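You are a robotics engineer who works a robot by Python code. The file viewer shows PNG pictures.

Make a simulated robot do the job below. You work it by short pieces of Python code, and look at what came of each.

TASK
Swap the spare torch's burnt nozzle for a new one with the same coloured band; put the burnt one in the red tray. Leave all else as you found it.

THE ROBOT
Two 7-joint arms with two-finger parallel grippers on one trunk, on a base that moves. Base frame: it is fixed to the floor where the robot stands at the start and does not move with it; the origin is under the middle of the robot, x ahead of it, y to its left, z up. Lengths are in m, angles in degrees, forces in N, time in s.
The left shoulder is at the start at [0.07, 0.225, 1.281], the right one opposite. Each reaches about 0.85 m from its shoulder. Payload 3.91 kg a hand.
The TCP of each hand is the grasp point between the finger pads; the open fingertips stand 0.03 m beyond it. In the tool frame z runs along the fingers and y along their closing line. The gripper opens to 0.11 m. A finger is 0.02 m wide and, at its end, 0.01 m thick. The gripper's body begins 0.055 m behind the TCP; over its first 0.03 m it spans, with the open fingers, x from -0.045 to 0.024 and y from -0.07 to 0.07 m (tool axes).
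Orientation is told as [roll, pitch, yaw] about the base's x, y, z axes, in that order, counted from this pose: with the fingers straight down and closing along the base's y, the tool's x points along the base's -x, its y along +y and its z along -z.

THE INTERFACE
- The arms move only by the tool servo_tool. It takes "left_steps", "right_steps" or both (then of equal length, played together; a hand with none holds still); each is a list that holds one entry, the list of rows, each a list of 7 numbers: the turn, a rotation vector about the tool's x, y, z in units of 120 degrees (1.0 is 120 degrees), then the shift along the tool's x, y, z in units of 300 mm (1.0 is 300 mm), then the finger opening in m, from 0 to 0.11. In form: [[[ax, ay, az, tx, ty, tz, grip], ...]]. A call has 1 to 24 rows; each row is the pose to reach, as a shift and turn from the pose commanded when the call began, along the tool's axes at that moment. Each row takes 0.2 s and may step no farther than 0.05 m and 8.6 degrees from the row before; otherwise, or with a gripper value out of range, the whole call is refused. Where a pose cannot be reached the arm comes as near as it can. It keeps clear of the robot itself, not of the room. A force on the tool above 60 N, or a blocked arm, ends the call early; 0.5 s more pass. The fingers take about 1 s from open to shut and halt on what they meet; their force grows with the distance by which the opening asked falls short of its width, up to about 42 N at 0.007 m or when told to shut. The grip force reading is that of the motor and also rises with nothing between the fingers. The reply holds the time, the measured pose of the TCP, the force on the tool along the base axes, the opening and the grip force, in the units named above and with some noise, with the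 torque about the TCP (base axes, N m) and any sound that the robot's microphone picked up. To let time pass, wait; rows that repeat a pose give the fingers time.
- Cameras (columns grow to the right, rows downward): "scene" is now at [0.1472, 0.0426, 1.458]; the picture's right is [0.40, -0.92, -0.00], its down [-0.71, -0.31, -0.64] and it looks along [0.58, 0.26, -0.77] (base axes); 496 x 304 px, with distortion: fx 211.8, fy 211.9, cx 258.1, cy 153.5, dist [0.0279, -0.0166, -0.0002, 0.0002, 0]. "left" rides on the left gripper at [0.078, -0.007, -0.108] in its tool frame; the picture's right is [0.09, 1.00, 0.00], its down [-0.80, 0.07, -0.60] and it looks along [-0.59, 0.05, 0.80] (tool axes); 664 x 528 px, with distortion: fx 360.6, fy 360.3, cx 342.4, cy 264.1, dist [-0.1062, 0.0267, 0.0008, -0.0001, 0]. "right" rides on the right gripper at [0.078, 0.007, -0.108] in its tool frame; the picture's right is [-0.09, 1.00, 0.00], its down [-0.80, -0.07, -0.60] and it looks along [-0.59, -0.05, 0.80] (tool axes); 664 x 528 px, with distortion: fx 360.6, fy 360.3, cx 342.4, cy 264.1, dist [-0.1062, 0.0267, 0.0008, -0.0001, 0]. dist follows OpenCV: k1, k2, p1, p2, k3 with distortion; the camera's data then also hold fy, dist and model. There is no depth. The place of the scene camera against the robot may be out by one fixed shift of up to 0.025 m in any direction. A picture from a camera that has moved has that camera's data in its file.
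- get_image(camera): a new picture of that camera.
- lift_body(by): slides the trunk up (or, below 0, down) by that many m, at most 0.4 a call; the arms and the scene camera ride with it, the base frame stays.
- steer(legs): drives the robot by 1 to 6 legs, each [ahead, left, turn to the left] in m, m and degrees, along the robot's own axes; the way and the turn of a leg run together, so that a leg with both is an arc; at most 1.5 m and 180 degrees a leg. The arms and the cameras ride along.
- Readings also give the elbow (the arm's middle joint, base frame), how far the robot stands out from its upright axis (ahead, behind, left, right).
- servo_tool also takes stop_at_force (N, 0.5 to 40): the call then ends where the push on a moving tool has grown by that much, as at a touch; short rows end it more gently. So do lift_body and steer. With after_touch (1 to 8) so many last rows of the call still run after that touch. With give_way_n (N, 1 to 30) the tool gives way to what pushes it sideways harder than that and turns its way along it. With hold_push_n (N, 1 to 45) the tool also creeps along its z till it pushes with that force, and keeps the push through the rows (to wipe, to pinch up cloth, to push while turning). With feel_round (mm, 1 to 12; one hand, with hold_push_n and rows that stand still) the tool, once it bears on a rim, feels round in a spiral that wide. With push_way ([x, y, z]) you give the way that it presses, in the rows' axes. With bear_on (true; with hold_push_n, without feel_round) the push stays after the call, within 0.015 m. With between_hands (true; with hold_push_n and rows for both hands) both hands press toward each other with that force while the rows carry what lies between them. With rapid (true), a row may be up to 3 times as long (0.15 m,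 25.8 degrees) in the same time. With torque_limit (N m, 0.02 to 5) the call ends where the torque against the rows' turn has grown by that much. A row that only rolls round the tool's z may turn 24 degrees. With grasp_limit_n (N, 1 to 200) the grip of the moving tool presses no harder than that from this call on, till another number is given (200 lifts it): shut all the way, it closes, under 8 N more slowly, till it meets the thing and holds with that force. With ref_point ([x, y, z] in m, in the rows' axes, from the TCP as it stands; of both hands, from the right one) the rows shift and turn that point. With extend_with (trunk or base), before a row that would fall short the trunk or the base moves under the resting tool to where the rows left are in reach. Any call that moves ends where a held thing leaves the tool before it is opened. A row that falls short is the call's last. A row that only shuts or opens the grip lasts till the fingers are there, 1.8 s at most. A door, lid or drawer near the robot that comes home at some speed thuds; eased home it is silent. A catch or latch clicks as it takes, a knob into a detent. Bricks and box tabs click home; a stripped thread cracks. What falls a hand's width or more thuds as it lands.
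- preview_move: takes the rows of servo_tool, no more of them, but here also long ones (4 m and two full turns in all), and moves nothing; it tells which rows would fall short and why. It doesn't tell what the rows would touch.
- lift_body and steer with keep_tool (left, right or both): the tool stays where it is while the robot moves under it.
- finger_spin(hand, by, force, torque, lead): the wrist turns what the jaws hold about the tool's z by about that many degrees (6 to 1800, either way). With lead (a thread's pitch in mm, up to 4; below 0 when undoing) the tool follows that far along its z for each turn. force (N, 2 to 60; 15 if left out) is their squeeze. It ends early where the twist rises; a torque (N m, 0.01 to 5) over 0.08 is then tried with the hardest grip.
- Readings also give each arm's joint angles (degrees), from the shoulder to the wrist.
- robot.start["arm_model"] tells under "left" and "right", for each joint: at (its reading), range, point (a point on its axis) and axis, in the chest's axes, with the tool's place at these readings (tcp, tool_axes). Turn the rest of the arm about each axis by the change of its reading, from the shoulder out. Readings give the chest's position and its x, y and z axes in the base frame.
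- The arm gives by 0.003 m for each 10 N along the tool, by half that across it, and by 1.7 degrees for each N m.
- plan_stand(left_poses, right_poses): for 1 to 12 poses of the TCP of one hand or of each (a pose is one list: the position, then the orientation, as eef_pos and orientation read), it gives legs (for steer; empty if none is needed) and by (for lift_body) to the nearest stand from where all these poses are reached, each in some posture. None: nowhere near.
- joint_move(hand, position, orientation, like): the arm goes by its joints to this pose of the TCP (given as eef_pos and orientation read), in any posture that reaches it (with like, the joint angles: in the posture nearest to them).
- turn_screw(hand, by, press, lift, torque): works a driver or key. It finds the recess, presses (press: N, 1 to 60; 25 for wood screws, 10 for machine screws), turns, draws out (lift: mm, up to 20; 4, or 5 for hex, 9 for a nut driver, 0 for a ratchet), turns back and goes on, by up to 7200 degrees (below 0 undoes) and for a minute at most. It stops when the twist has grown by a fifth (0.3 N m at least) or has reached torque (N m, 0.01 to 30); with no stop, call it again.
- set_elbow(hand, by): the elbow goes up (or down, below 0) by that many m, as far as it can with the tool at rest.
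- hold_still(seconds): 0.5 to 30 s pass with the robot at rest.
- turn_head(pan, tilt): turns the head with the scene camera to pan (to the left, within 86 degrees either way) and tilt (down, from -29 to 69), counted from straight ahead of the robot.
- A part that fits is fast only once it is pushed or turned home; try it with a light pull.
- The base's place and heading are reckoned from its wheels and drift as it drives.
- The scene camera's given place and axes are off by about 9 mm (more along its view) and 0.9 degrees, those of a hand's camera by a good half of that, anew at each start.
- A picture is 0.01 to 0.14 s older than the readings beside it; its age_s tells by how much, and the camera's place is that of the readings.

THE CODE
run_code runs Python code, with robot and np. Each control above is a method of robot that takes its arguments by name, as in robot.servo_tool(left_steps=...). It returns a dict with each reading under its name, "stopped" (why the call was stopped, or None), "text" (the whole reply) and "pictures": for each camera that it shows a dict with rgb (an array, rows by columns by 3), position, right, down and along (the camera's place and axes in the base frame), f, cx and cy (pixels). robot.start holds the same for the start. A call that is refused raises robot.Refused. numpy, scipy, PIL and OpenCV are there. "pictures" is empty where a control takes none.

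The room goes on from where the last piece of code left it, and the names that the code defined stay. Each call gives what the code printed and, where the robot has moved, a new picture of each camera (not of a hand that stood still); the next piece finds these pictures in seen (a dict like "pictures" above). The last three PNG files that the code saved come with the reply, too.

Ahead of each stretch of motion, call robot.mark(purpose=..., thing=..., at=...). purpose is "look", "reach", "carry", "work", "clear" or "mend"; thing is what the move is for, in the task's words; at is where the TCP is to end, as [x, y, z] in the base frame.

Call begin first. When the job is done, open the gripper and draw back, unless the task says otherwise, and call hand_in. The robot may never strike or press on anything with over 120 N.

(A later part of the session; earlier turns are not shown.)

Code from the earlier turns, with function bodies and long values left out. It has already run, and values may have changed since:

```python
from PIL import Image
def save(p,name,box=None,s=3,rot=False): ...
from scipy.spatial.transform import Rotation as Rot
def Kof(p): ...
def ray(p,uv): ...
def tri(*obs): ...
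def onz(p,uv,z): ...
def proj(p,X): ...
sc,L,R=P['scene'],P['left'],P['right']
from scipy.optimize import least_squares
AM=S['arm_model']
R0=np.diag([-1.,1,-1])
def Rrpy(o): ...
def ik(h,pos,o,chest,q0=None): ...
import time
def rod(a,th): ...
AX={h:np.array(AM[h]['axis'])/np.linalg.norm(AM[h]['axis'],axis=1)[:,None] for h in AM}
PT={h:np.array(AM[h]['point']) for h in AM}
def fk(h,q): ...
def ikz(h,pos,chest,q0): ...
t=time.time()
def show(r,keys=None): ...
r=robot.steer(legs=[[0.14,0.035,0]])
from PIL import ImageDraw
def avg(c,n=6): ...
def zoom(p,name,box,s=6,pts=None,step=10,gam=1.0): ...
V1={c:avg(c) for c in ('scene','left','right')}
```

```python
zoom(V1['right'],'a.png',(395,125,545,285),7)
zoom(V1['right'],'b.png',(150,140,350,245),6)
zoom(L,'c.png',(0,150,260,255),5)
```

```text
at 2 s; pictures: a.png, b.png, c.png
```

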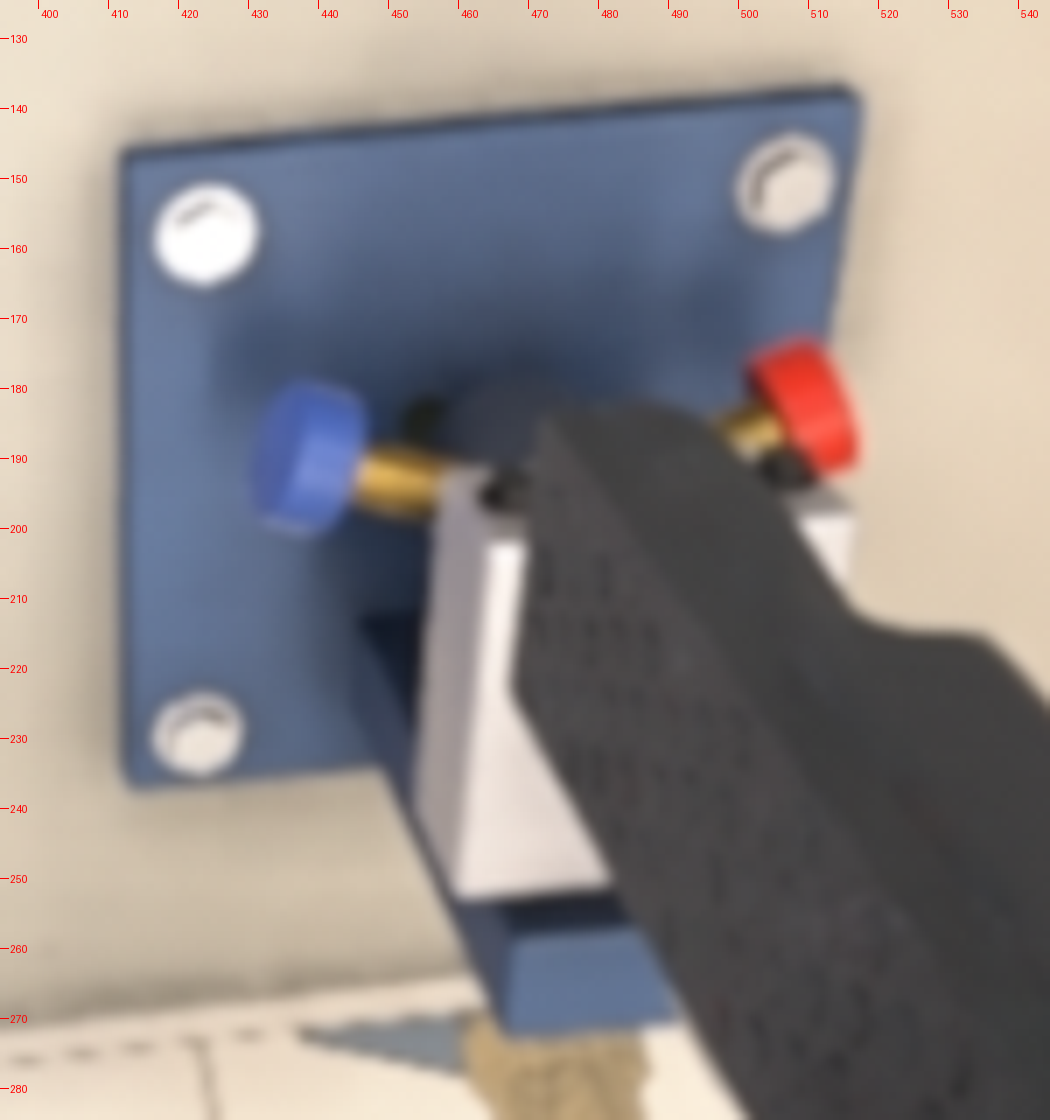

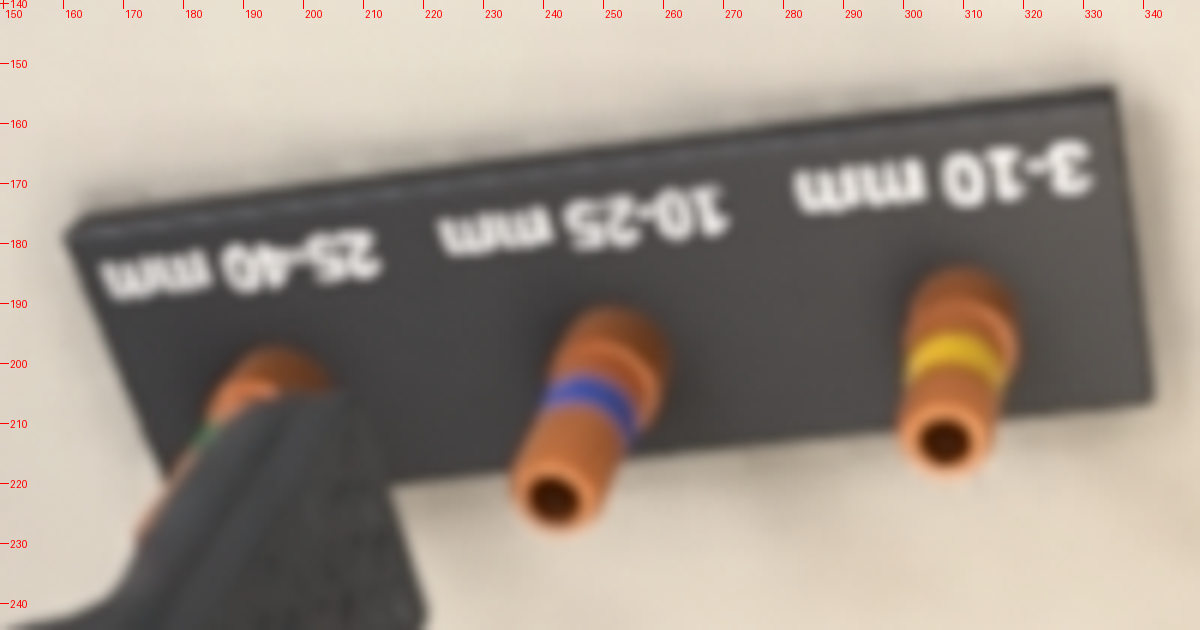

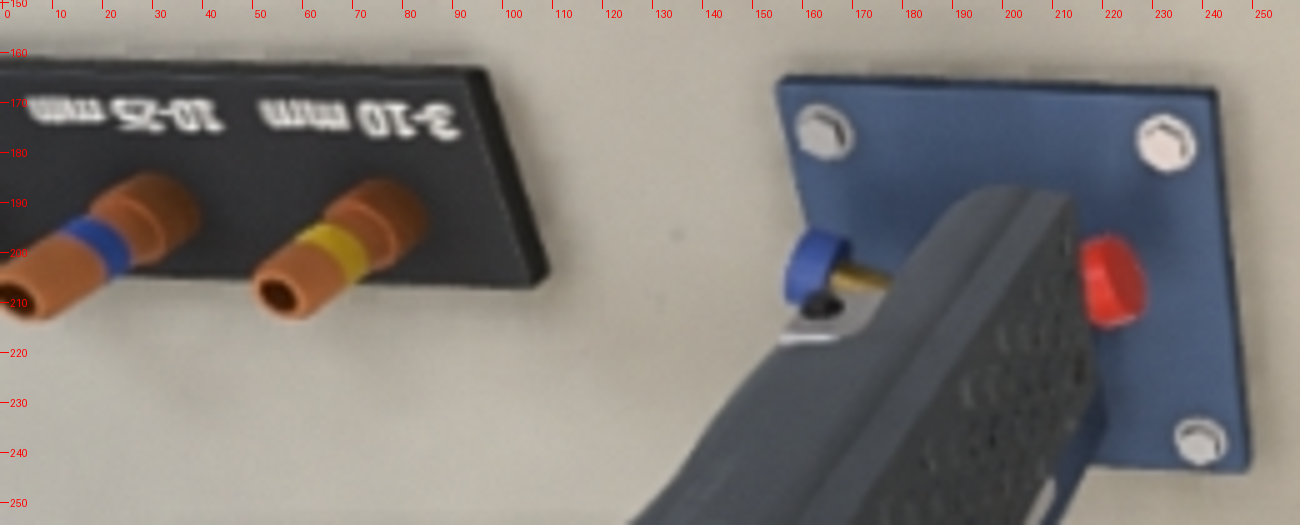

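```python
def multi(items,name,s=8,gam=0.7,pts=None):
    ims=[]
    for p,box in items:
        zoom(p,'/tmp/t.bmp',box,s,gam=gam,pts=pts);ims.append(Image.open('/tmp/t.bmp').copy())
    W=sum(i.width for i in ims);H=max(i.height for i in ims);o=Image.new('RGB',(W,H));x=0
    for i in ims:o.paste(i,(x,0));x+=i.width
    o.save(name)
multi([(V1['left'],(160,175,240,275)),(V1['left'],(445,190,525,290))],'a.png')
multi([(V1['right'],(160,190,240,290)),(V1['right'],(455,170,535,270))],'b.png')
multi([(R,(280,240,385,325)),(R,(425,235,490,320))],'c.png',gam=1)
def blob(p,uv,r=9,dark=True):
    g=p['rgb'].astype(float).mean(2);u,v=uv
    for _ in range(4):
        yy,xx=np.mgrid[0:g.shape[0],0:g.shape[1]];m=(xx-u)**2+(yy-v)**2<=r*r
        a=g[m];a=-a if dark else a
        w=np.clip(a-(np.percentile(a,10)+np.percentile(a,95))/2,0,None);w=np.minimum(w,w.max()*0.4)
        u,v=(xx[m]*w).sum()/w.sum(),(yy[m]*w).sum()/w.sum()
    return round(u,2),round(v,2)
print([blob(V1['left'],uv,6) for uv in [(126,323),(226,330),(471,343),(561,346)]])
print([blob(V1['right'],uv,6) for uv in [(103,359),(201,356),(468,340),(577,330)]])
```

```text
[(np.float64(125.48), np.float64(322.2)), (np.float64(226.28), np.float64(329.37)), (np.float64(471.45), np.float64(342.01)), (np.float64(561.74), np.float64(344.63))]
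[(np.float64(102.16), np.float64(358.49)), (np.float64(199.86), np.float64(354.6)), (np.float64(468.18), np.float64(338.51)), (np.float64(577.02), np.float64(329.46))]
at 2 s; pictures: a.png, b.png, c.png
```

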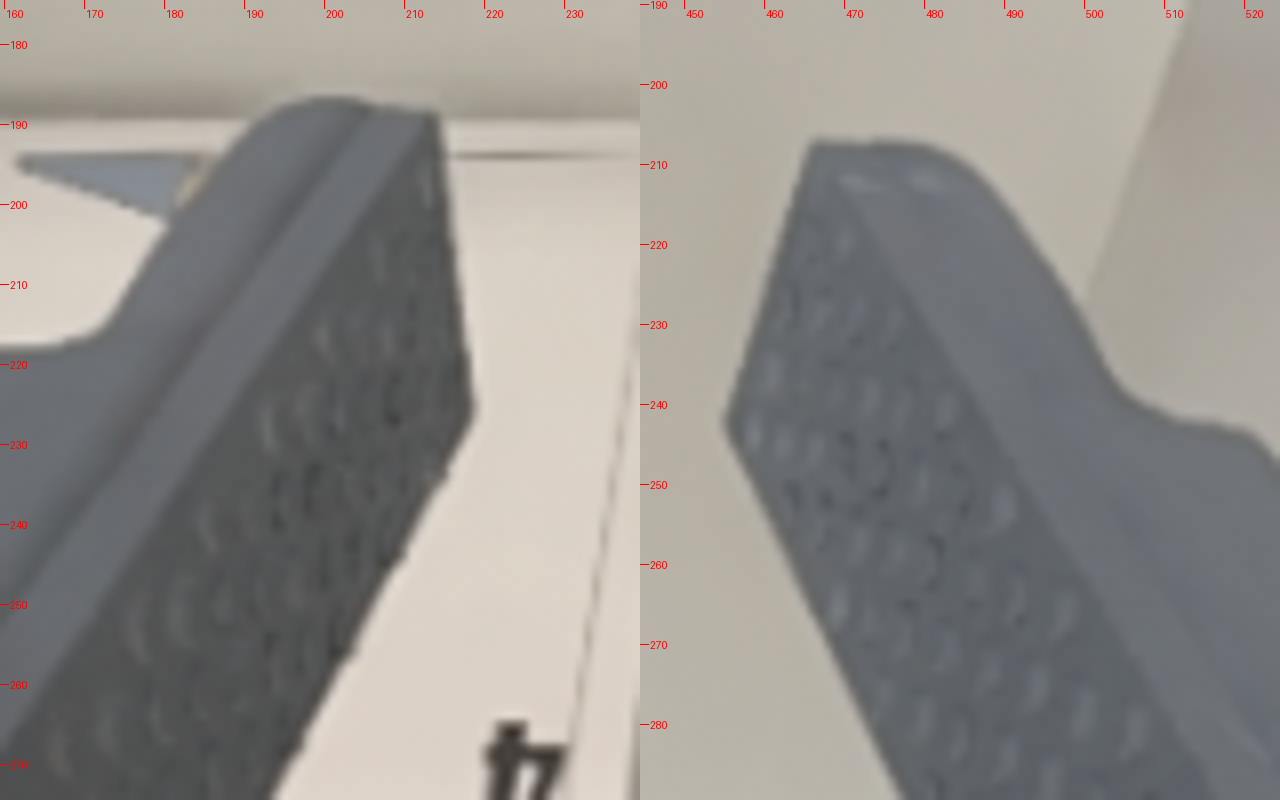

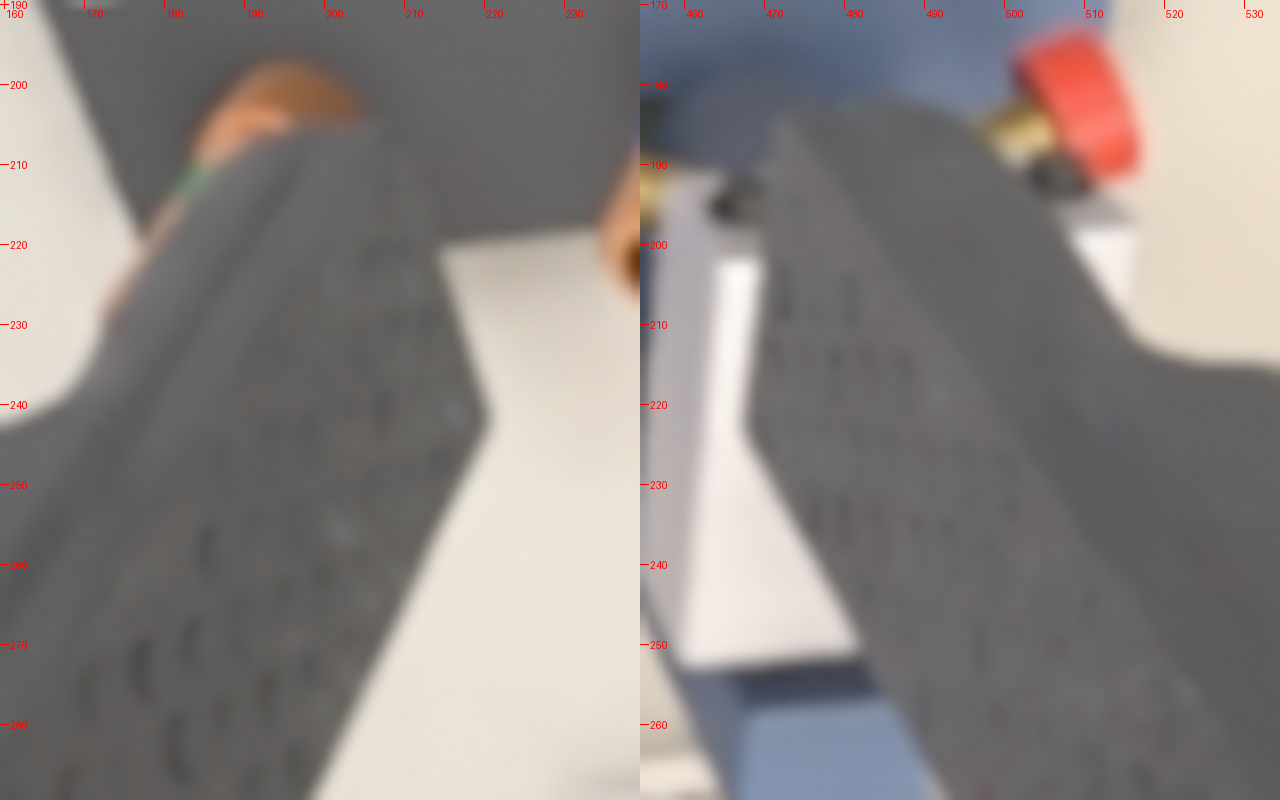

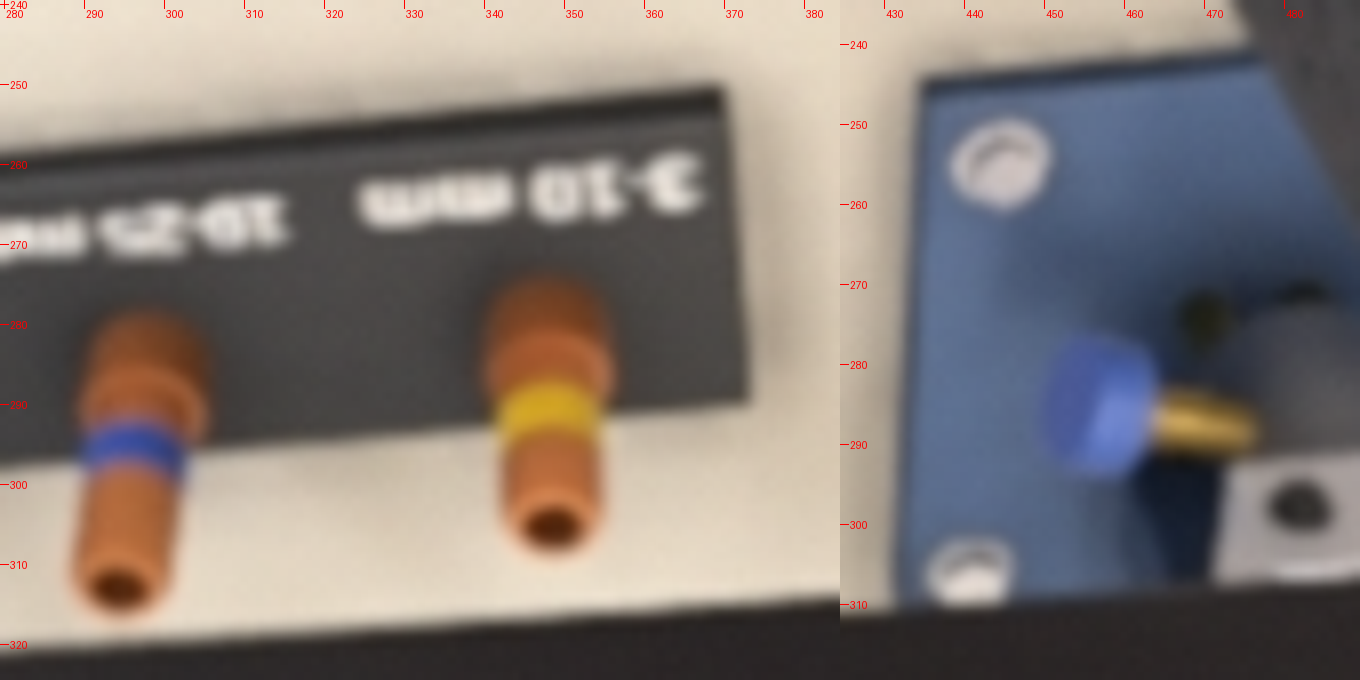

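```python
for i in range(3):
    r=robot.get_image(camera='left');print(r.keys() if i==0 else '',r.get('left_eef_pos'),r['pictures']['left']['position'],r['pictures']['left']['along'])
print(r['text'])
print(V1['left']['position'],V1['right']['position'])
```

```text
dict_keys(['stopped', 'text', 'taken', 'pictures']) None [0.456  0.3695 1.2597] [ 0.5918  0.0498 -0.8045]
 None [0.456  0.3695 1.2597] [ 0.5918  0.0498 -0.8045]
 None [0.456  0.3695 1.2597] [ 0.5918  0.0498 -0.8045]
taken
[0.456  0.3695 1.2597] [0.3661 0.0319 1.2022]
at 2 s; pictures: none, as the robot has not moved
```

```python
def mount(h):
    s=1 if h=='left' else -1;a=np.radians(36.5);b=np.radians(5)*s
    C=np.array([[np.sin(b),np.cos(b),0],[-np.cos(a)*np.cos(b),np.cos(a)*np.sin(b),-np.sin(a)],[-np.sin(a)*np.cos(b),np.sin(a)*np.sin(b),np.cos(a)]])
    return np.array([0.0777,-0.0068*s,-0.108]),C
def toolcam(h,p=None):
    t,C=mount(h);q=dict(p if p else V1[h]);q.update(position=t,right=C[0],down=C[1],along=C[2]);return q
def tcp_of(h,p):
    t,C=mount(h);Rm=np.array([p['right'],p['down'],p['along']]).T@C;return np.array(p['position'])-Rm@t,Rm
def corr(p,e,n=None,drift=None):
    C=np.array([p['right'],p['down'],p['along']]).T
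    U,_,Vt=np.linalg.svd(C);C=U@Vt
    pos=np.array(p['position'])+C@e[:3]*1e-3;C=C@Rot.from_rotvec(np.radians(e[3:6])).as_matrix()
    if n is not None: pos=pos+n[:3]*1e-3;C=Rot.from_rotvec(np.radians(n[3:])).as_matrix()@C
    if drift is not None:
        Rz=rod([0,0,1],np.radians(drift[2]));pos=Rz@pos+np.r_[drift[:2],0]*1e-3;C=Rz@C
    q=dict(p);q.update(position=pos,right=C[:,0],down=C[:,1],along=C[:,2]);return q
VIEWS={'L0':('left',L,True),'R0':('right',R,True),'S0':('scene',sc,True),'L1':('left',V1['left'],False),'R1':('right',V1['right'],False),'S1':('scene',V1['scene'],False)}
OBS={'L0':dict(bNR=(164.5,175.8),bNL=(232.8,178),bFL=(239.4,237.7),ytip=(55.3,208.3),btip=(2.5,209.2),rFL=(106,207.2),scrR=(163.5,210.5)),
'R0':dict(bNR=(444.6,255),bFR=(440.7,306.3),ytip=(348.6,305.2),btip=(294.4,312.8),rFL=(373.3,290),scrR=(472,297.8)),
'S0':dict(bNL=(252.3,181.2),bNR=(276.7,190),bFR=(284.7,169),tip=(272.2,139.3)),
'L1':dict(bNR=(115.8,64.7),bNL=(194.6,65.4),bFL=(205.4,145.1),cNR=(94.5,91.6),cNL=(144,92),cFL=(155.7,149.7),pNR=(111.6,153.5),pFR=(116,170.2),tip=(50.3,154.8),rFL=(52,108.8),scrR=(107,87),scrL=(143,87.3)),
'R1':dict(bNR=(424,158),bNL=(506.7,150.8),bFR=(422.8,229.3),cNR=(464.2,201.7),cNL=(516.6,197.8),pNR=(467.8,258.3),pFR=(466.3,272.6),ytip=(307,213),btip=(241.7,222.5),rFL=(342,206.8),scrR=(467,195),scrL=(506.7,191.3)),
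'S1':dict(bNL=(244,218.8),bNR=(271.9,230.1),tip=(265.4,180.4))}
FING=[('left',0.11,[(214.3,188.3),(219,226),(465.8,206.8),(454.7,242)]),('right',0.11,[(208,204.5),(221,242),(471.5,183),(467.3,222.8)])]
EXTRA=[]
def BA(verbose=True):
    global E,PTS,CV,FP
    cams=['left','right','scene'];vs=list(VIEWS);names=sorted({n for v in OBS.values() for n in v})
    X0=[]
    for n in names:
        o=[(VIEWS[v][1],OBS[v][n]) for v in vs if n in OBS[v]]
        X0.append((tri(*o)[0] if len(o)>1 else onz(*o[0],0.9))*1000)
    x0=np.r_[np.zeros(18+3+6*len(vs)),[10,0,30],np.ravel(X0)]
    def un(x):
        E={c:x[6*i:6*i+6] for i,c in enumerate(cams)};dr=x[18:21];N=x[21:21+6*len(vs)].reshape(-1,6);k=21+6*len(vs)
        return E,dr,N,x[k:k+3],dict(zip(names,x[k+3:].reshape(-1,3)*1e-3))
    def f(x,rep=False):
        E,dr,N,fp,Pn=un(x);res=[];CV={}
        for c in cams: res+= list(E[c]/(np.array([15,15,15,.55,.55,.55]) if c=='scene' else np.array([2.5,2.5,3.5,.3,.3,.3])))
        res+=list(dr/[3,3,.3]);res+=list((N/[.8,.8,.8,.06,.06,.06]).ravel());res+=list((fp-[10,0,30])/[1.5,.3,.7])
        for i,v in enumerate(vs):
            c,p,d=VIEWS[v];q=corr(p,E[c],N[i],dr if d else None);CV[v]=q
            e=proj(q,np.array([Pn[n] for n in OBS[v]]))-np.array(list(OBS[v].values()));res+=list(e.ravel()/0.4)
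            if rep: print(v,N[i].round(2),{n:tuple(float(b) for b in a.round(1)) for n,a in zip(OBS[v],e) if abs(a).max()>0.5})
        for h,w,uv in FING:
            q=corr(toolcam(h),E[h]);y=w*500+fp[1]
            X=np.array([[fp[0],-y,fp[2]],[-fp[0],-y,fp[2]],[fp[0],y,fp[2]],[-fp[0],y,fp[2]]])*1e-3
            ok=[i for i in range(4) if uv[i] is not None]
            e=proj(q,X[ok])-np.array([uv[i] for i in ok]);res+=list(e.ravel()/0.6)
            if rep: print(h,w,e.round(1).tolist())
        for g in EXTRA: res+=list(g(Pn))
        return (np.array(res),CV) if rep is not False else np.array(res)
    r=least_squares(f,x0,loss='soft_l1',f_scale=2);E,dr,N,FP,PTS=un(r.x);_,CV=f(r.x,True)
    sd=np.sqrt(np.diag(np.linalg.pinv(r.jac.T@r.jac)));sP=un(sd)[4]
    print('cost',r.cost,'drift',dr.round(2),'fp',FP.round(2))
    for c in cams: print(c,E[c].round(2))
    for n in names: print(n,PTS[n].round(4),(sP[n]*1000).round(1))
EXTRA.append(lambda P:[(P[a][2]-P['bNR'][2])/2e-4 for a in('bNL','bFL','bFR')]+[(P[a][2]-P['cNR'][2])/3e-4 for a in('cNL','cFL')])
BA()
```

```text
L0 [ 0.57  0.1   0.08  0.   -0.02  0.02] {}
R0 [-0.77 -0.    0.46 -0.01  0.    0.01] {'scrR': (8.5, -0.3)}
S0 [ 0.06 -0.11 -0.01 -0.01 -0.01 -0.01] {}
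L1 [-0.46 -0.11 -0.31  0.01  0.03 -0.03] {'scrR': (-0.4, 0.7)}
R1 [ 0.63  0.05 -0.22  0.01 -0.02  0.01] {'scrR': (-0.6, -0.3)}
S1 [-0.06  0.08  0.    0.    0.    0.  ] {}
left 0.11 [[-0.1, -0.0], [0.0, 0.2], [-0.0, -0.2], [0.1, 0.1]]
right 0.11 [[0.4, 0.0], [-0.3, -0.4], [0.4, 0.2], [-0.5, 0.2]]
cost 56.73282021232085 drift [-1.27 -0.13 -0.02] fp [9.440e+00 1.000e-02 3.011e+01]
left [ 0.29  2.15 -2.7   0.05  0.15  0.4 ]
right [ 0.4   1.32  4.44 -0.33  0.24  0.1 ]
scene [12.88  3.76  0.59  0.16  0.65 -0.08]
bFL [0.6139 0.2076 0.8071] [1.9 1.1 2.8]
bFR [0.6161 0.1139 0.8071] [2.  1.4 2.8]
bNL [0.5191 0.2057 0.807 ] [1.5 1.1 2.8]
bNR [0.5213 0.1116 0.8071] [1.5 1.2 2.8]
btip [ 0.5524 -0.0912  0.8668] [1.9 2.  3.1]
cFL [0.5909 0.1846 0.8953] [1.5 1.  2.2]
cNL [0.5328 0.184  0.8953] [1.3 0.9 2.1]
cNR [0.5337 0.1335 0.8953] [1.3 1.  2.1]
pFR [0.6114 0.1412 0.9059] [1.6 1.1 2.3]
pNR [0.5932 0.1408 0.9053] [1.5 1.  2.3]
rFL [0.5751 0.0138 0.807 ] [1.9 1.6 3.3]
scrL [0.5307 0.1782 0.8843] [1.3 1.  2.2]
scrR [0.5326 0.1391 0.8826] [1.4 1.  2.3]
tip [0.5573 0.1559 1.0072] [1.4 2.  2.7]
ytip [ 0.5511 -0.0211  0.8603] [1.7 1.5 2.8]
at 2 s; pictures: none, as the robot has not moved
```

```python
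OBS['R0']['scrR']=(482,297.8)
EXTRA.append(lambda P:[(P['tip'][1]-(P['cNL'][1]+P['cNR'][1])/2-0.0004)/5e-4])
BA()
def circ(c,z,r,n=40): 
    a=np.linspace(0,2*np.pi,n,endpoint=False);return np.c_[c[0]+r*np.cos(a),c[1]+r*np.sin(a),np.full(n,z)]
c=PTS['tip']
for z in np.arange(0.95,0.99,0.005): print(round(z,3),proj(CV['L1'],[c[0],c[1],z]))
zoom(CV['L1'],'a.png',(30,90,150,175),10,pts=np.r_[circ(c,0.974,0.018),circ(c,0.960,0.018),circ(c,PTS['cNL'][2],0.016),circ(c,c[2]-0.002,0.007)])
```

```text
L0 [ 0.42  0.18  0.04  0.   -0.01  0.01] {}
R0 [-0.42 -0.17  0.02 -0.    0.01  0.  ] {}
S0 [-0.06 -0.03 -0.03 -0.01  0.   -0.  ] {}
L1 [-0.46 -0.15 -0.32  0.01  0.03 -0.03] {}
R1 [ 0.45  0.15  0.25  0.   -0.02  0.01] {}
S1 [ 0.06  0.02  0.04 -0.   -0.01  0.  ] {}
left 0.11 [[-0.1, -0.0], [0.0, 0.2], [-0.0, -0.2], [0.1, 0.1]]
right 0.11 [[0.4, 0.0], [-0.3, -0.4], [0.3, 0.1], [-0.5, 0.1]]
cost 16.298328279155523 drift [-0.84 -0.35 -0.01] fp [ 9.44  0.   30.12]
left [ 0.38  2.27 -2.66  0.1   0.12  0.39]
right [ 0.56  1.47  4.51 -0.27  0.18  0.1 ]
scene [ 3.64 -1.25 -2.01 -0.2   1.27 -0.48]
bFL [0.6136 0.2074 0.8071] [1.9 1.1 2.8]
bFR [0.6158 0.1134 0.8071] [2.  1.3 2.8]
bNL [0.5188 0.2056 0.8071] [1.5 1.  2.8]
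bNR [0.5211 0.1113 0.8071] [1.5 1.2 2.8]
btip [ 0.5523 -0.0916  0.8667] [1.9 2.  3.1]
cFL [0.5906 0.1845 0.8955] [1.5 1.  2.1]
cNL [0.5326 0.1838 0.8955] [1.3 0.9 2.1]
cNR [0.5335 0.1334 0.8955] [1.3 1.  2.1]
pFR [0.6112 0.1411 0.9061] [1.6 1.  2.3]
pNR [0.593  0.1407 0.9054] [1.5 1.  2.2]
rFL [0.5749 0.0134 0.8069] [1.9 1.5 3.2]
scrL [0.5305 0.1781 0.8845] [1.3 1.  2.2]
scrR [0.5319 0.1395 0.8836] [1.3 1.  2.2]
tip [0.5558 0.1588 1.0107] [1.2 1.1 1.8]
ytip [ 0.551  -0.0214  0.8601] [1.7 1.5 2.8]
0.95 [[ 94.60920071 130.9955703 ]]
0.955 [[ 91.4609084  132.67169504]]
0.96 [[ 88.23410586 134.39294415]]
0.965 [[ 84.92583996 136.16104158]]
0.97 [[ 81.53299778 137.97779434]]
0.975 [[ 78.05229374 139.84509725]]
0.98 [[ 74.48025512 141.7649381 ]]
0.985 [[ 70.81320585 143.73940318]]
0.99 [[ 67.04724817 145.77068317]]
at 2 s; pictures: a.png
```

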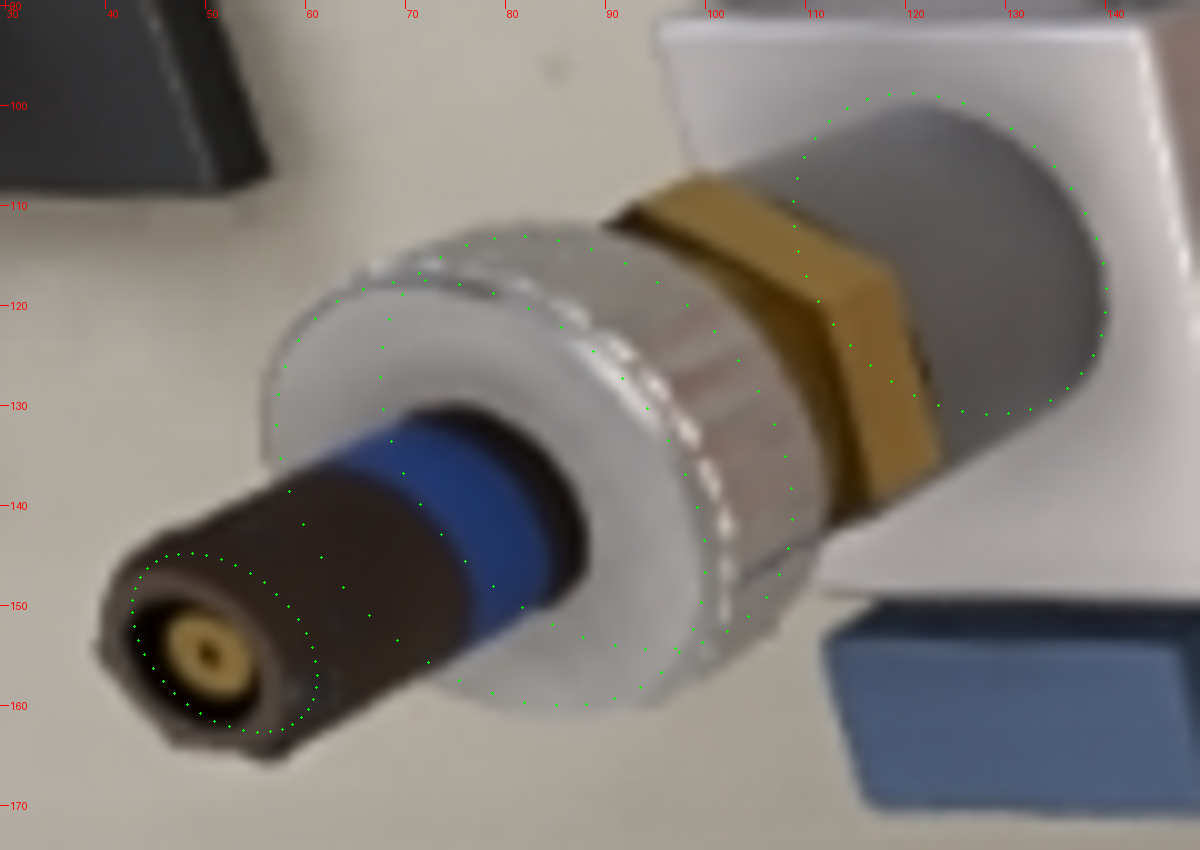

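```python
from scipy.spatial.transform import Slerp
CMD={'left':[np.array([0.5341,0.3763,1.151]),tcp_of('left',V1['left'])[1]],'right':[np.array([0.444,0.0245,1.0935]),tcp_of('right',V1['right'])[1]]}
for h in CMD: CMD[h][1]=Rot.from_matrix(CMD[h][1]).as_matrix()
GR={'left':0.11,'right':0.11}
def rpy(Rm): return Rot.from_matrix(Rm@R0.T).as_euler('xyz',degrees=True)
def path(p0,via,rad=0.04):
    P=[np.array(p0,float)]+[np.array(v,float) for v in via];out=[P[0]]
    for i in range(1,len(P)-1):
        a,b=P[i-1]-P[i],P[i+1]-P[i];la,lb=np.linalg.norm(a),np.linalg.norm(b)
        r=rad[i-1] if hasattr(rad,'__len__') else rad
        A=P[i]+a/la*min(r,la/2);B=P[i]+b/lb*min(r,lb/2)
        for t in np.linspace(0,1,12): out.append((1-t)**2*A+2*t*(1-t)*P[i]+t*t*B)
    out.append(P[-1]);out=np.array(out);s=np.r_[0,np.cumsum(np.linalg.norm(np.diff(out,axis=0),axis=1))]
    return out,s
def ease(n,k=2):
    v=np.ones(n)
    for i in range(min(k,n//2)): v[i]=v[-1-i]=(i+1)/(k+1)
    return np.cumsum(v)/v.sum()
def plan(h,via,o=None,grip=None,n=None,v=0.035,rad=0.04,rw=(0,1),gw=(0,1)):
    p0,Ra=CMD[h];Rb=Ra if o is None else (Rrpy(o) if np.ndim(o)==1 else o)
    pts,s=path(p0,via,rad);rv=Rot.from_matrix(Ra.T@Rb).as_rotvec();ang=np.degrees(np.linalg.norm(rv))
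    if n is None: n=int(np.ceil(max(s[-1]/v,ang/8/(rw[1]-rw[0]),0.1)))+2
    g1=GR[h] if grip is None else grip;poses=[]
    for u in ease(n):
        p=np.array([np.interp(u*s[-1],s,pts[:,i]) for i in range(3)])
        a=np.clip((u-rw[0])/(rw[1]-rw[0]),0,1);b=np.clip((u-gw[0])/(gw[1]-gw[0]),0,1)
        poses.append((p,Ra@Rot.from_rotvec(rv*a).as_matrix(),GR[h]+(g1-GR[h])*b))
    return poses
def rows(h,poses):
    p0,Ra=CMD[h]
    return [[[float(x) for x in np.r_[np.degrees(Rot.from_matrix(Ra.T@Rm).as_rotvec())/120,Ra.T@(p-p0)/0.3,np.clip(g,0,0.11)]] for p,Rm,g in poses]]
LOG=[]
def brief(r,hs):
    print('t',r.get('time_s'),'stopped',r['stopped'])
    for h in hs: print(h,'pos',r[h+'_eef_pos'],'cmd',CMD[h][0].round(4),'o',r[h+'_orientation'],'F',r[h+'_wrist_force'],'T',r[h+'_wrist_torque'],'w',r[h+'_width'],'gf',r[h+'_gripper_force'],'q',r[h+'_joint angles'])
    known=('time_s','left_','right_','trunk','robot x','stands','chest','head')
    for l in r['text'].split('\n'):
        if not l.startswith(known) or 'mean' in l: print('  >',l)
def resync(h,r):
    CMD[h]=[np.array(r[h+'_eef_pos'],float),Rrpy(r[h+'_orientation'])]
def run(pl,**kw):
    global last
    r=robot.servo_tool(**{h+'_steps':rows(h,ps) for h,ps in pl.items()},**kw);last=r;LOG.append(r)
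    for h,ps in pl.items():
        GR[h]=ps[-1][2]
        if r['stopped'] or 'hold_push_n' in kw or 'give_way_n' in kw: resync(h,r)
        else: CMD[h]=[ps[-1][0].copy(),ps[-1][1].copy()]
    brief(r,pl);return r
def prev(pl): print(robot.preview_move(**{h+'_steps':rows(h,ps) for h,ps in pl.items()})['text'])
T=np.array([0.556,0.1588])
pr=plan('right',[[*T,1.06]],[0,0,-100],grip=0.07);print(len(pr));prev({'right':pr})
prev({'left':plan('left',[[*T,1.1],[*T,1.01]],[0,0,-30])})
```

```text
15
every row is in reach
every row is in reach
at 2 s; pictures: scene
```

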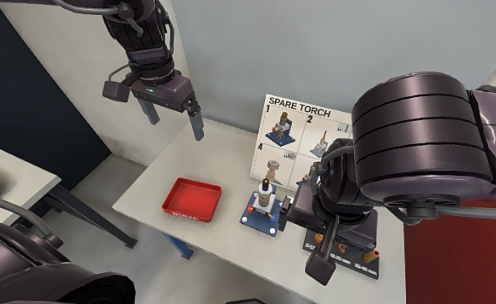

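```python
robot.mark(purpose="reach",thing="nozzle nut of the spare torch",at=[*map(float,T),0.987])
pl=plan('left',[[0.555,0.425,1.16]],[0,0,-22],n=len(pr))
r=run({'right':pr,'left':pl})
V2={c:avg(c) for c in ('scene','left','right')}
```

```text
t 6.4 stopped None
right pos [0.5541, 0.1582, 1.0617] cmd [0.556  0.1588 1.06  ] o [-0.1, -0.2, -99.9] F [-0.7, 0.2, -0.2] T [0.01, -0.02, -0.01] w 0.07 gf 0.0 q [114.2, -10.4, -107.6, 82.5, -71.2, 26.2, -76.7]
left pos [0.5538, 0.423, 1.161] cmd [0.555 0.425 1.16 ] o [-0.1, -0.2, -21.9] F [-0.6, -0.2, 0.6] T [0.03, -0.01, 0.03] w 0.1101 gf 0.0 q [-9.9, 131.2, 11.1, 111.1, -70.9, 36.4, 103.6]
  > left joints allow a turn about the tool's z of: [280.0, -70.0]
  > right joints allow a turn about the tool's z of: [250.0, -110.0]
at 6 s; pictures: scene, right, left
```

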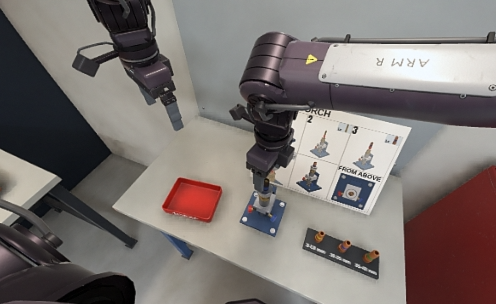

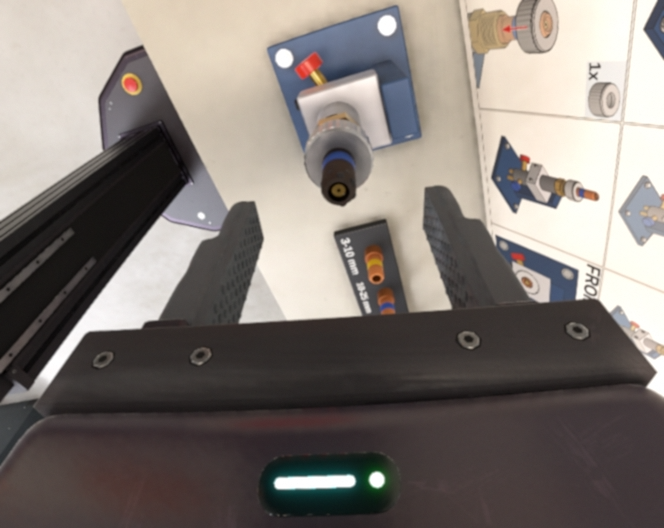

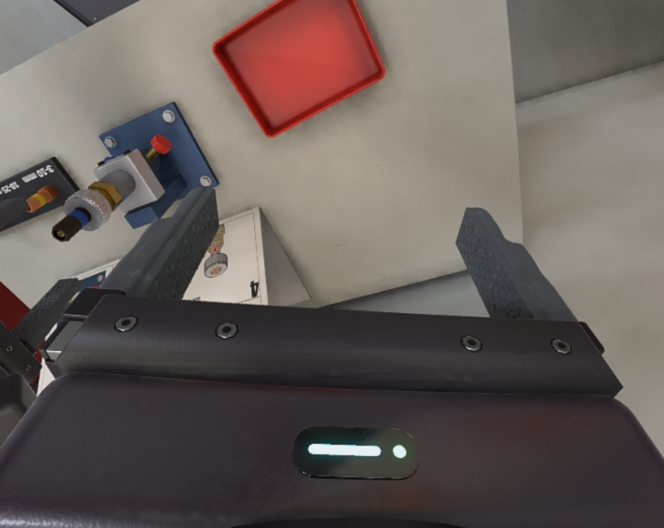

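```python
for h in('left','right'): p,Rm=tcp_of(h,V2[h]);print(h,p.round(4),rpy(Rm).round(2))
allp=np.array(list(PTS.values()))
zoom(corr(V2['right'],E['right']),'a.png',(260,0,430,215),6,pts=allp)
zoom(corr(V2['left'],E['left']),'b.png',(15,95,225,250),6,pts=allp)
save(V2['scene'],'c.png',(270,95,420,290),6)
print({n:proj(corr(V2['right'],E['right']),p)[0].round(1).tolist() for n,p in PTS.items()})
print(blob(V2['right'],(376,278),4),blob(V2['right'],(339,190),3))
```

```text
left [0.5533 0.4219 1.1612] [ -0.06  -0.16 -21.81]
right [0.5546 0.1583 1.0619] [-5.000e-02 -1.300e-01 -9.992e+01]
{'bFL': [392.1, 23.9], 'bFR': [412.3, 128.0], 'bNL': [288.2, 56.8], 'bNR': [320.9, 153.4], 'btip': [392.8, 324.7], 'cFL': [381.0, 74.1], 'cNL': [301.2, 97.5], 'cNR': [322.6, 162.1], 'pFR': [422.5, 131.7], 'pNR': [397.7, 137.9], 'rFL': [390.3, 221.6], 'scrL': [302.4, 102.8], 'scrR': [319.2, 150.0], 'tip': [342.3, 190.0], 'ytip': [379.9, 277.6]}
(np.float64(376.08), np.float64(278.14)) (np.float64(338.33), np.float64(189.96))
at 6 s; pictures: a.png, b.png, c.png
```

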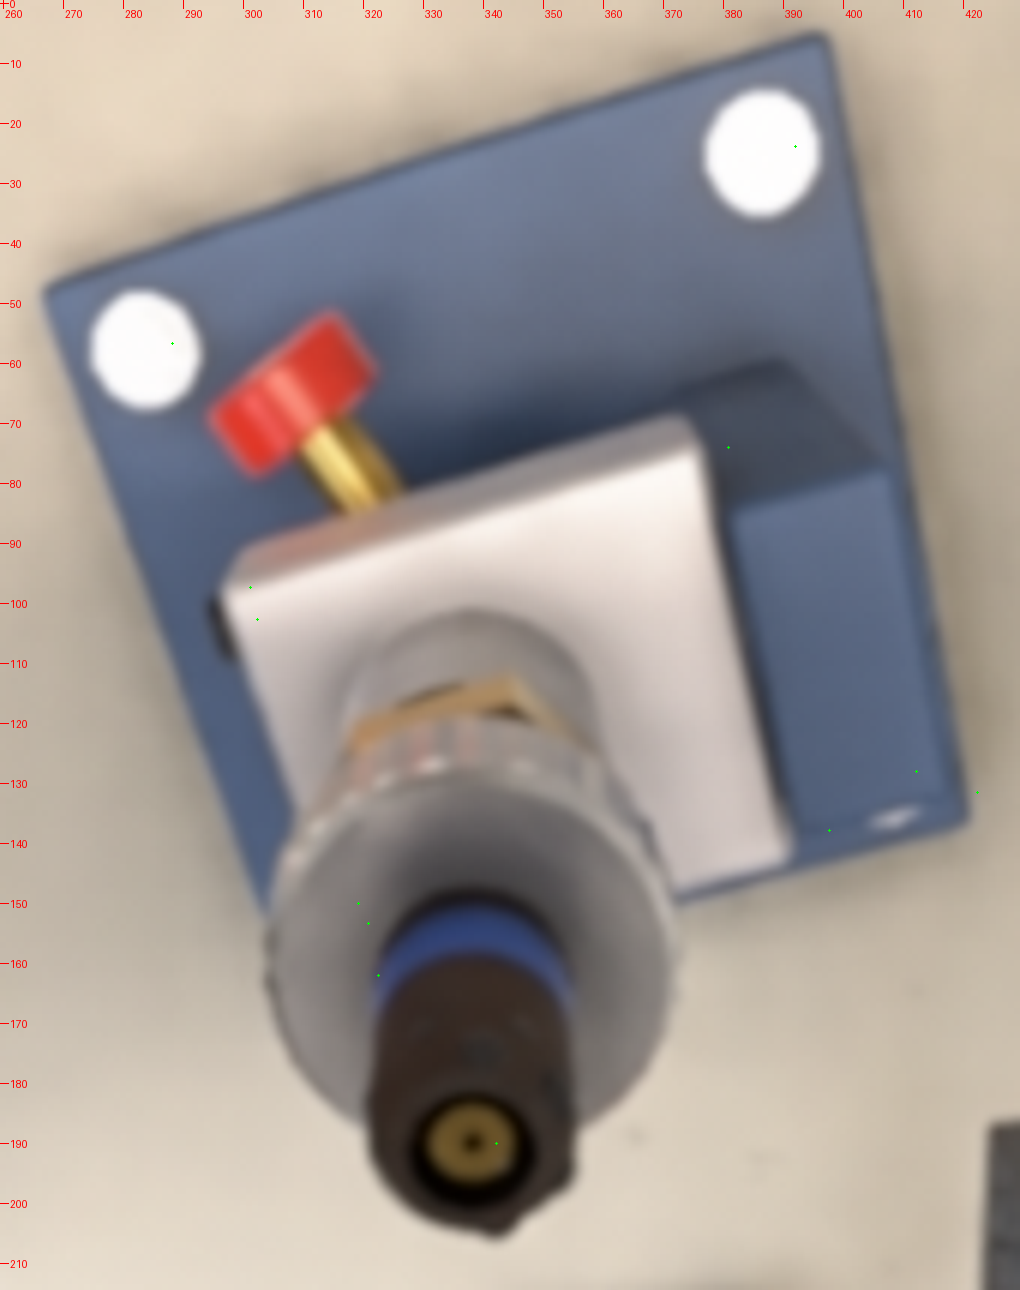

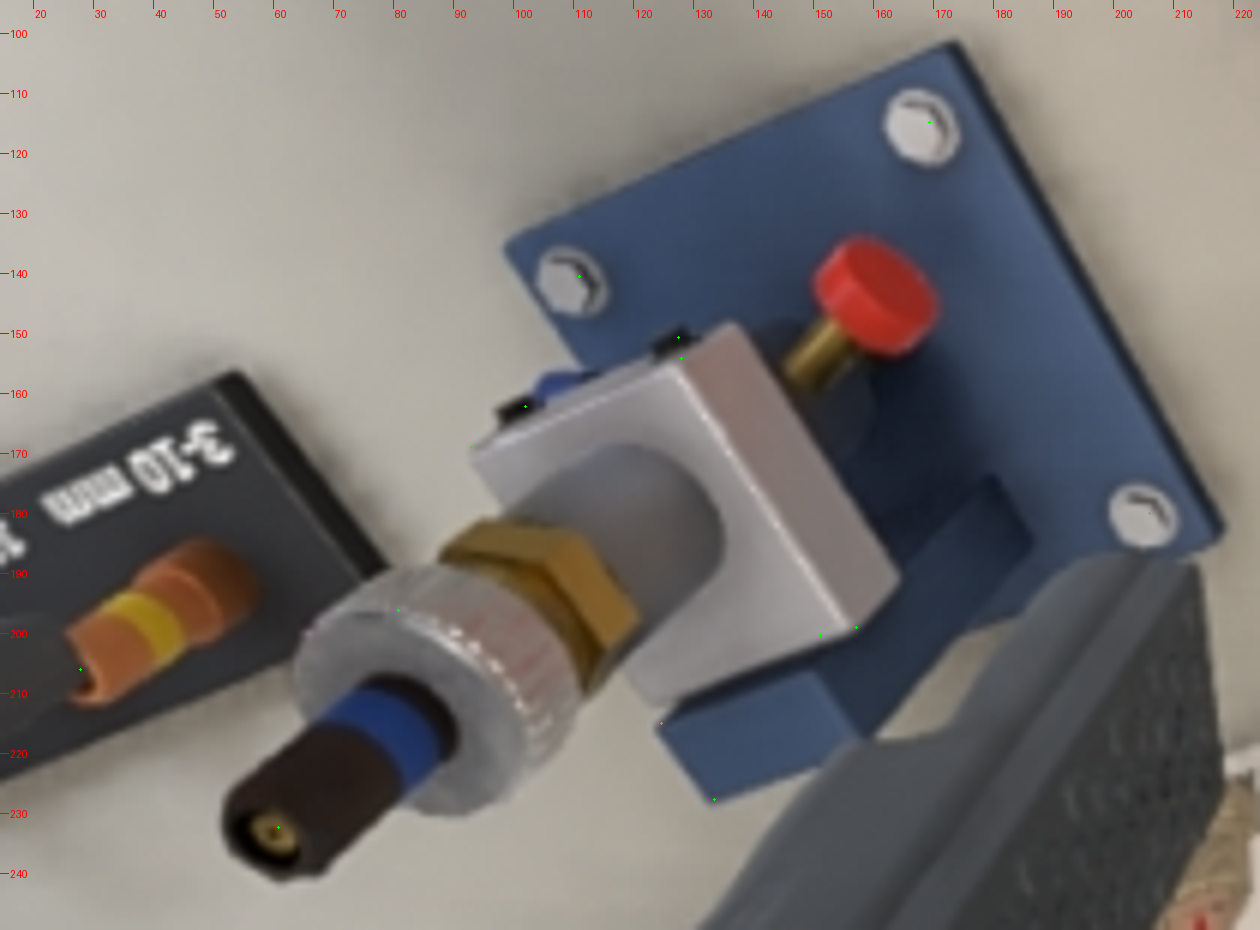

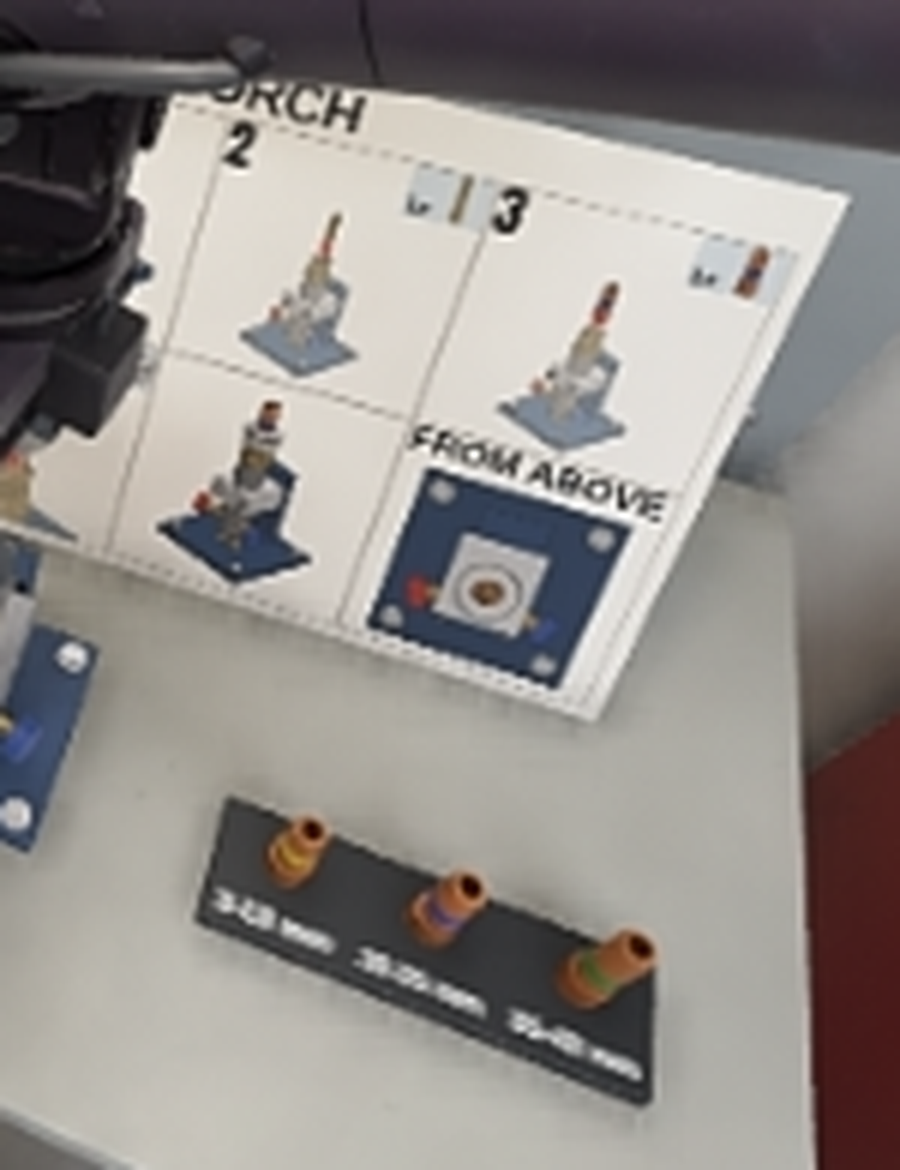

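```python
VIEWS['R2']=('right',V2['right'],False);VIEWS['L2']=('left',V2['left'],False)
OBS['R2']=dict(bFL=(386.5,24.8),bNL=(283.7,57.6),cFL=(376,74.3),cNL=(296,98.5),tip=(338.3,189.9),ytip=(376.1,278.1),rFL=(386.3,221.5))
OBS['L2']=dict(bNL=(168.2,115.6),bNR=(109.8,141.3),bFL=(205,180.2),cNL=(127,154.8),cNR=(92.5,169.6),cFL=(155.7,200),pNR=(123.6,215.7),pFR=(132.3,228.6),tip=(60.2,233.3),scrL=(126.6,151.6),scrR=(100.8,162.8))
BA()
def intool(v,X):
    h=VIEWS[v][0];q=CV[v];m=corr(toolcam(h),E[h])
    c=np.array([q['right'],q['down'],q['along']])@(X-q['position'])
    return m['position']+np.array([m['right'],m['down'],m['along']]).T@c
d=intool('R2',PTS['tip']);print(d,tcp_of('right',V2['right'])[1]@d)
c=PTS['tip']
zoom(CV['R2'],'a.png',(290,90,390,215),8,pts=np.r_[circ(c,0.973,0.018),circ(c,0.958,0.019),circ(c,PTS['cNL'][2],0.016),circ(c,c[2],0.0075)])
```

```text
L0 [ 0.55 -0.    0.19 -0.   -0.02  0.01] {}
R0 [-0.51  0.   -0.03 -0.    0.01  0.01] {}
S0 [-0.05 -0.03 -0.03 -0.01  0.   -0.  ] {}
L1 [-0.46 -0.37 -0.49  0.    0.04 -0.02] {}
R1 [ 0.12  0.42  0.12  0.01 -0.01  0.02] {}
S1 [ 0.06  0.02  0.04 -0.   -0.01  0.  ] {}
R2 [ 0.7  -0.31  0.26 -0.02 -0.02 -0.01] {}
L2 [-0.36  0.27 -0.06  0.01  0.01  0.  ] {}
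left 0.11 [[-0.0, -0.0], [-0.0, 0.3], [-0.1, -0.2], [0.2, 0.2]]
right 0.11 [[0.4, 0.1], [-0.4, -0.3], [0.2, 0.2], [-0.6, 0.1]]
cost 23.404304304758412 drift [-0.25 -0.44 -0.  ] fp [ 9.45  0.11 30.18]
left [ 0.28  3.11 -2.84  0.39  0.15  0.4 ]
right [-0.24  1.81  4.22 -0.15  0.45  0.16]
scene [ 4.72 -1.64 -2.33 -0.26  1.07 -0.41]
bFL [0.6104 0.2082 0.8097] [0.8 0.7 1.7]
bFR [0.613  0.1147 0.8097] [1.  0.9 1.7]
bNL [0.5167 0.2062 0.8097] [0.7 0.7 1.7]
bNR [0.519  0.1124 0.8097] [0.7 0.8 1.7]
btip [ 0.5503 -0.0894  0.8685] [1.1 1.2 2. ]
cFL [0.5885 0.1853 0.8973] [0.7 0.7 1.5]
cNL [0.5306 0.1844 0.8973] [0.6 0.6 1.4]
cNR [0.5317 0.1343 0.8972] [0.7 0.7 1.4]
pFR [0.6091 0.1419 0.9077] [0.8 0.7 1.5]
pNR [0.591  0.1416 0.907 ] [0.7 0.7 1.5]
rFL [0.5725 0.0152 0.8092] [0.8 0.9 1.9]
scrL [0.5287 0.1788 0.8864] [0.7 0.7 1.5]
scrR [0.5301 0.1404 0.8855] [0.7 0.7 1.5]
tip [0.5548 0.1593 1.0115] [0.6 0.8 1.3]
ytip [ 0.5489 -0.0197  0.8621] [0.8 0.9 1.7]
[ 0.00130848 -0.0006525   0.05068965] [-0.00048646  0.00130001 -0.05069732]
at 6 s; pictures: a.png
```

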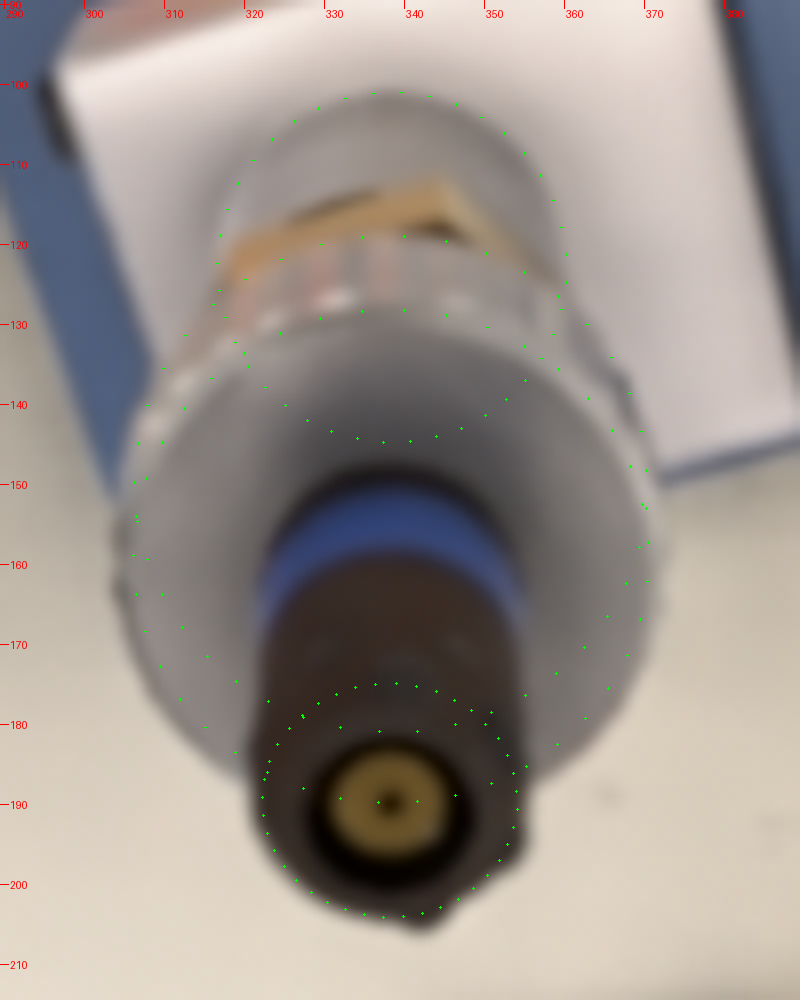

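```python
robot.mark(purpose="reach",thing="nozzle nut of the spare torch",at=[0.5548,0.1593,0.987])
r=run({'right':plan('right',[[0.5555,0.160,0.985]],[0,0,-100],grip=0.048,v=0.02)})
V3={c:avg(c) for c in ('left','right')}
def overlay_tool(h,p,name,box,s,circs):
    m=corr(toolcam(h,p),E[h]);zoom(m,name,box,s,pts=np.vstack([circ(c[:2],c[2],c[3]) for c in circs]))
overlay_tool('right',V3['right'],'a.png',(270,150,430,350),6,[(0,0,0.011,0.018),(0,0,-0.0245,0.0035),(0,0,0.09,0.016)])
zoom(corr(V3['left'],E['left']),'b.png',(0,150,160,300),7)
```

```text
t 8.4 stopped None
right pos [0.5538, 0.1604, 0.9847] cmd [0.5555 0.16   0.985 ] o [-0.2, -0.2, -99.9] F [-0.2, 0.7, 0.3] T [-0.01, -0.01, -0.01] w 0.047 gf 0.1 q [105.9, -12.6, -113.4, 80.7, -65.6, 19.4, -75.9]
  > right joints allow a turn about the tool's z of: [250.0, -80.0]
at 8 s; pictures: scene, right, a.png, b.png
```

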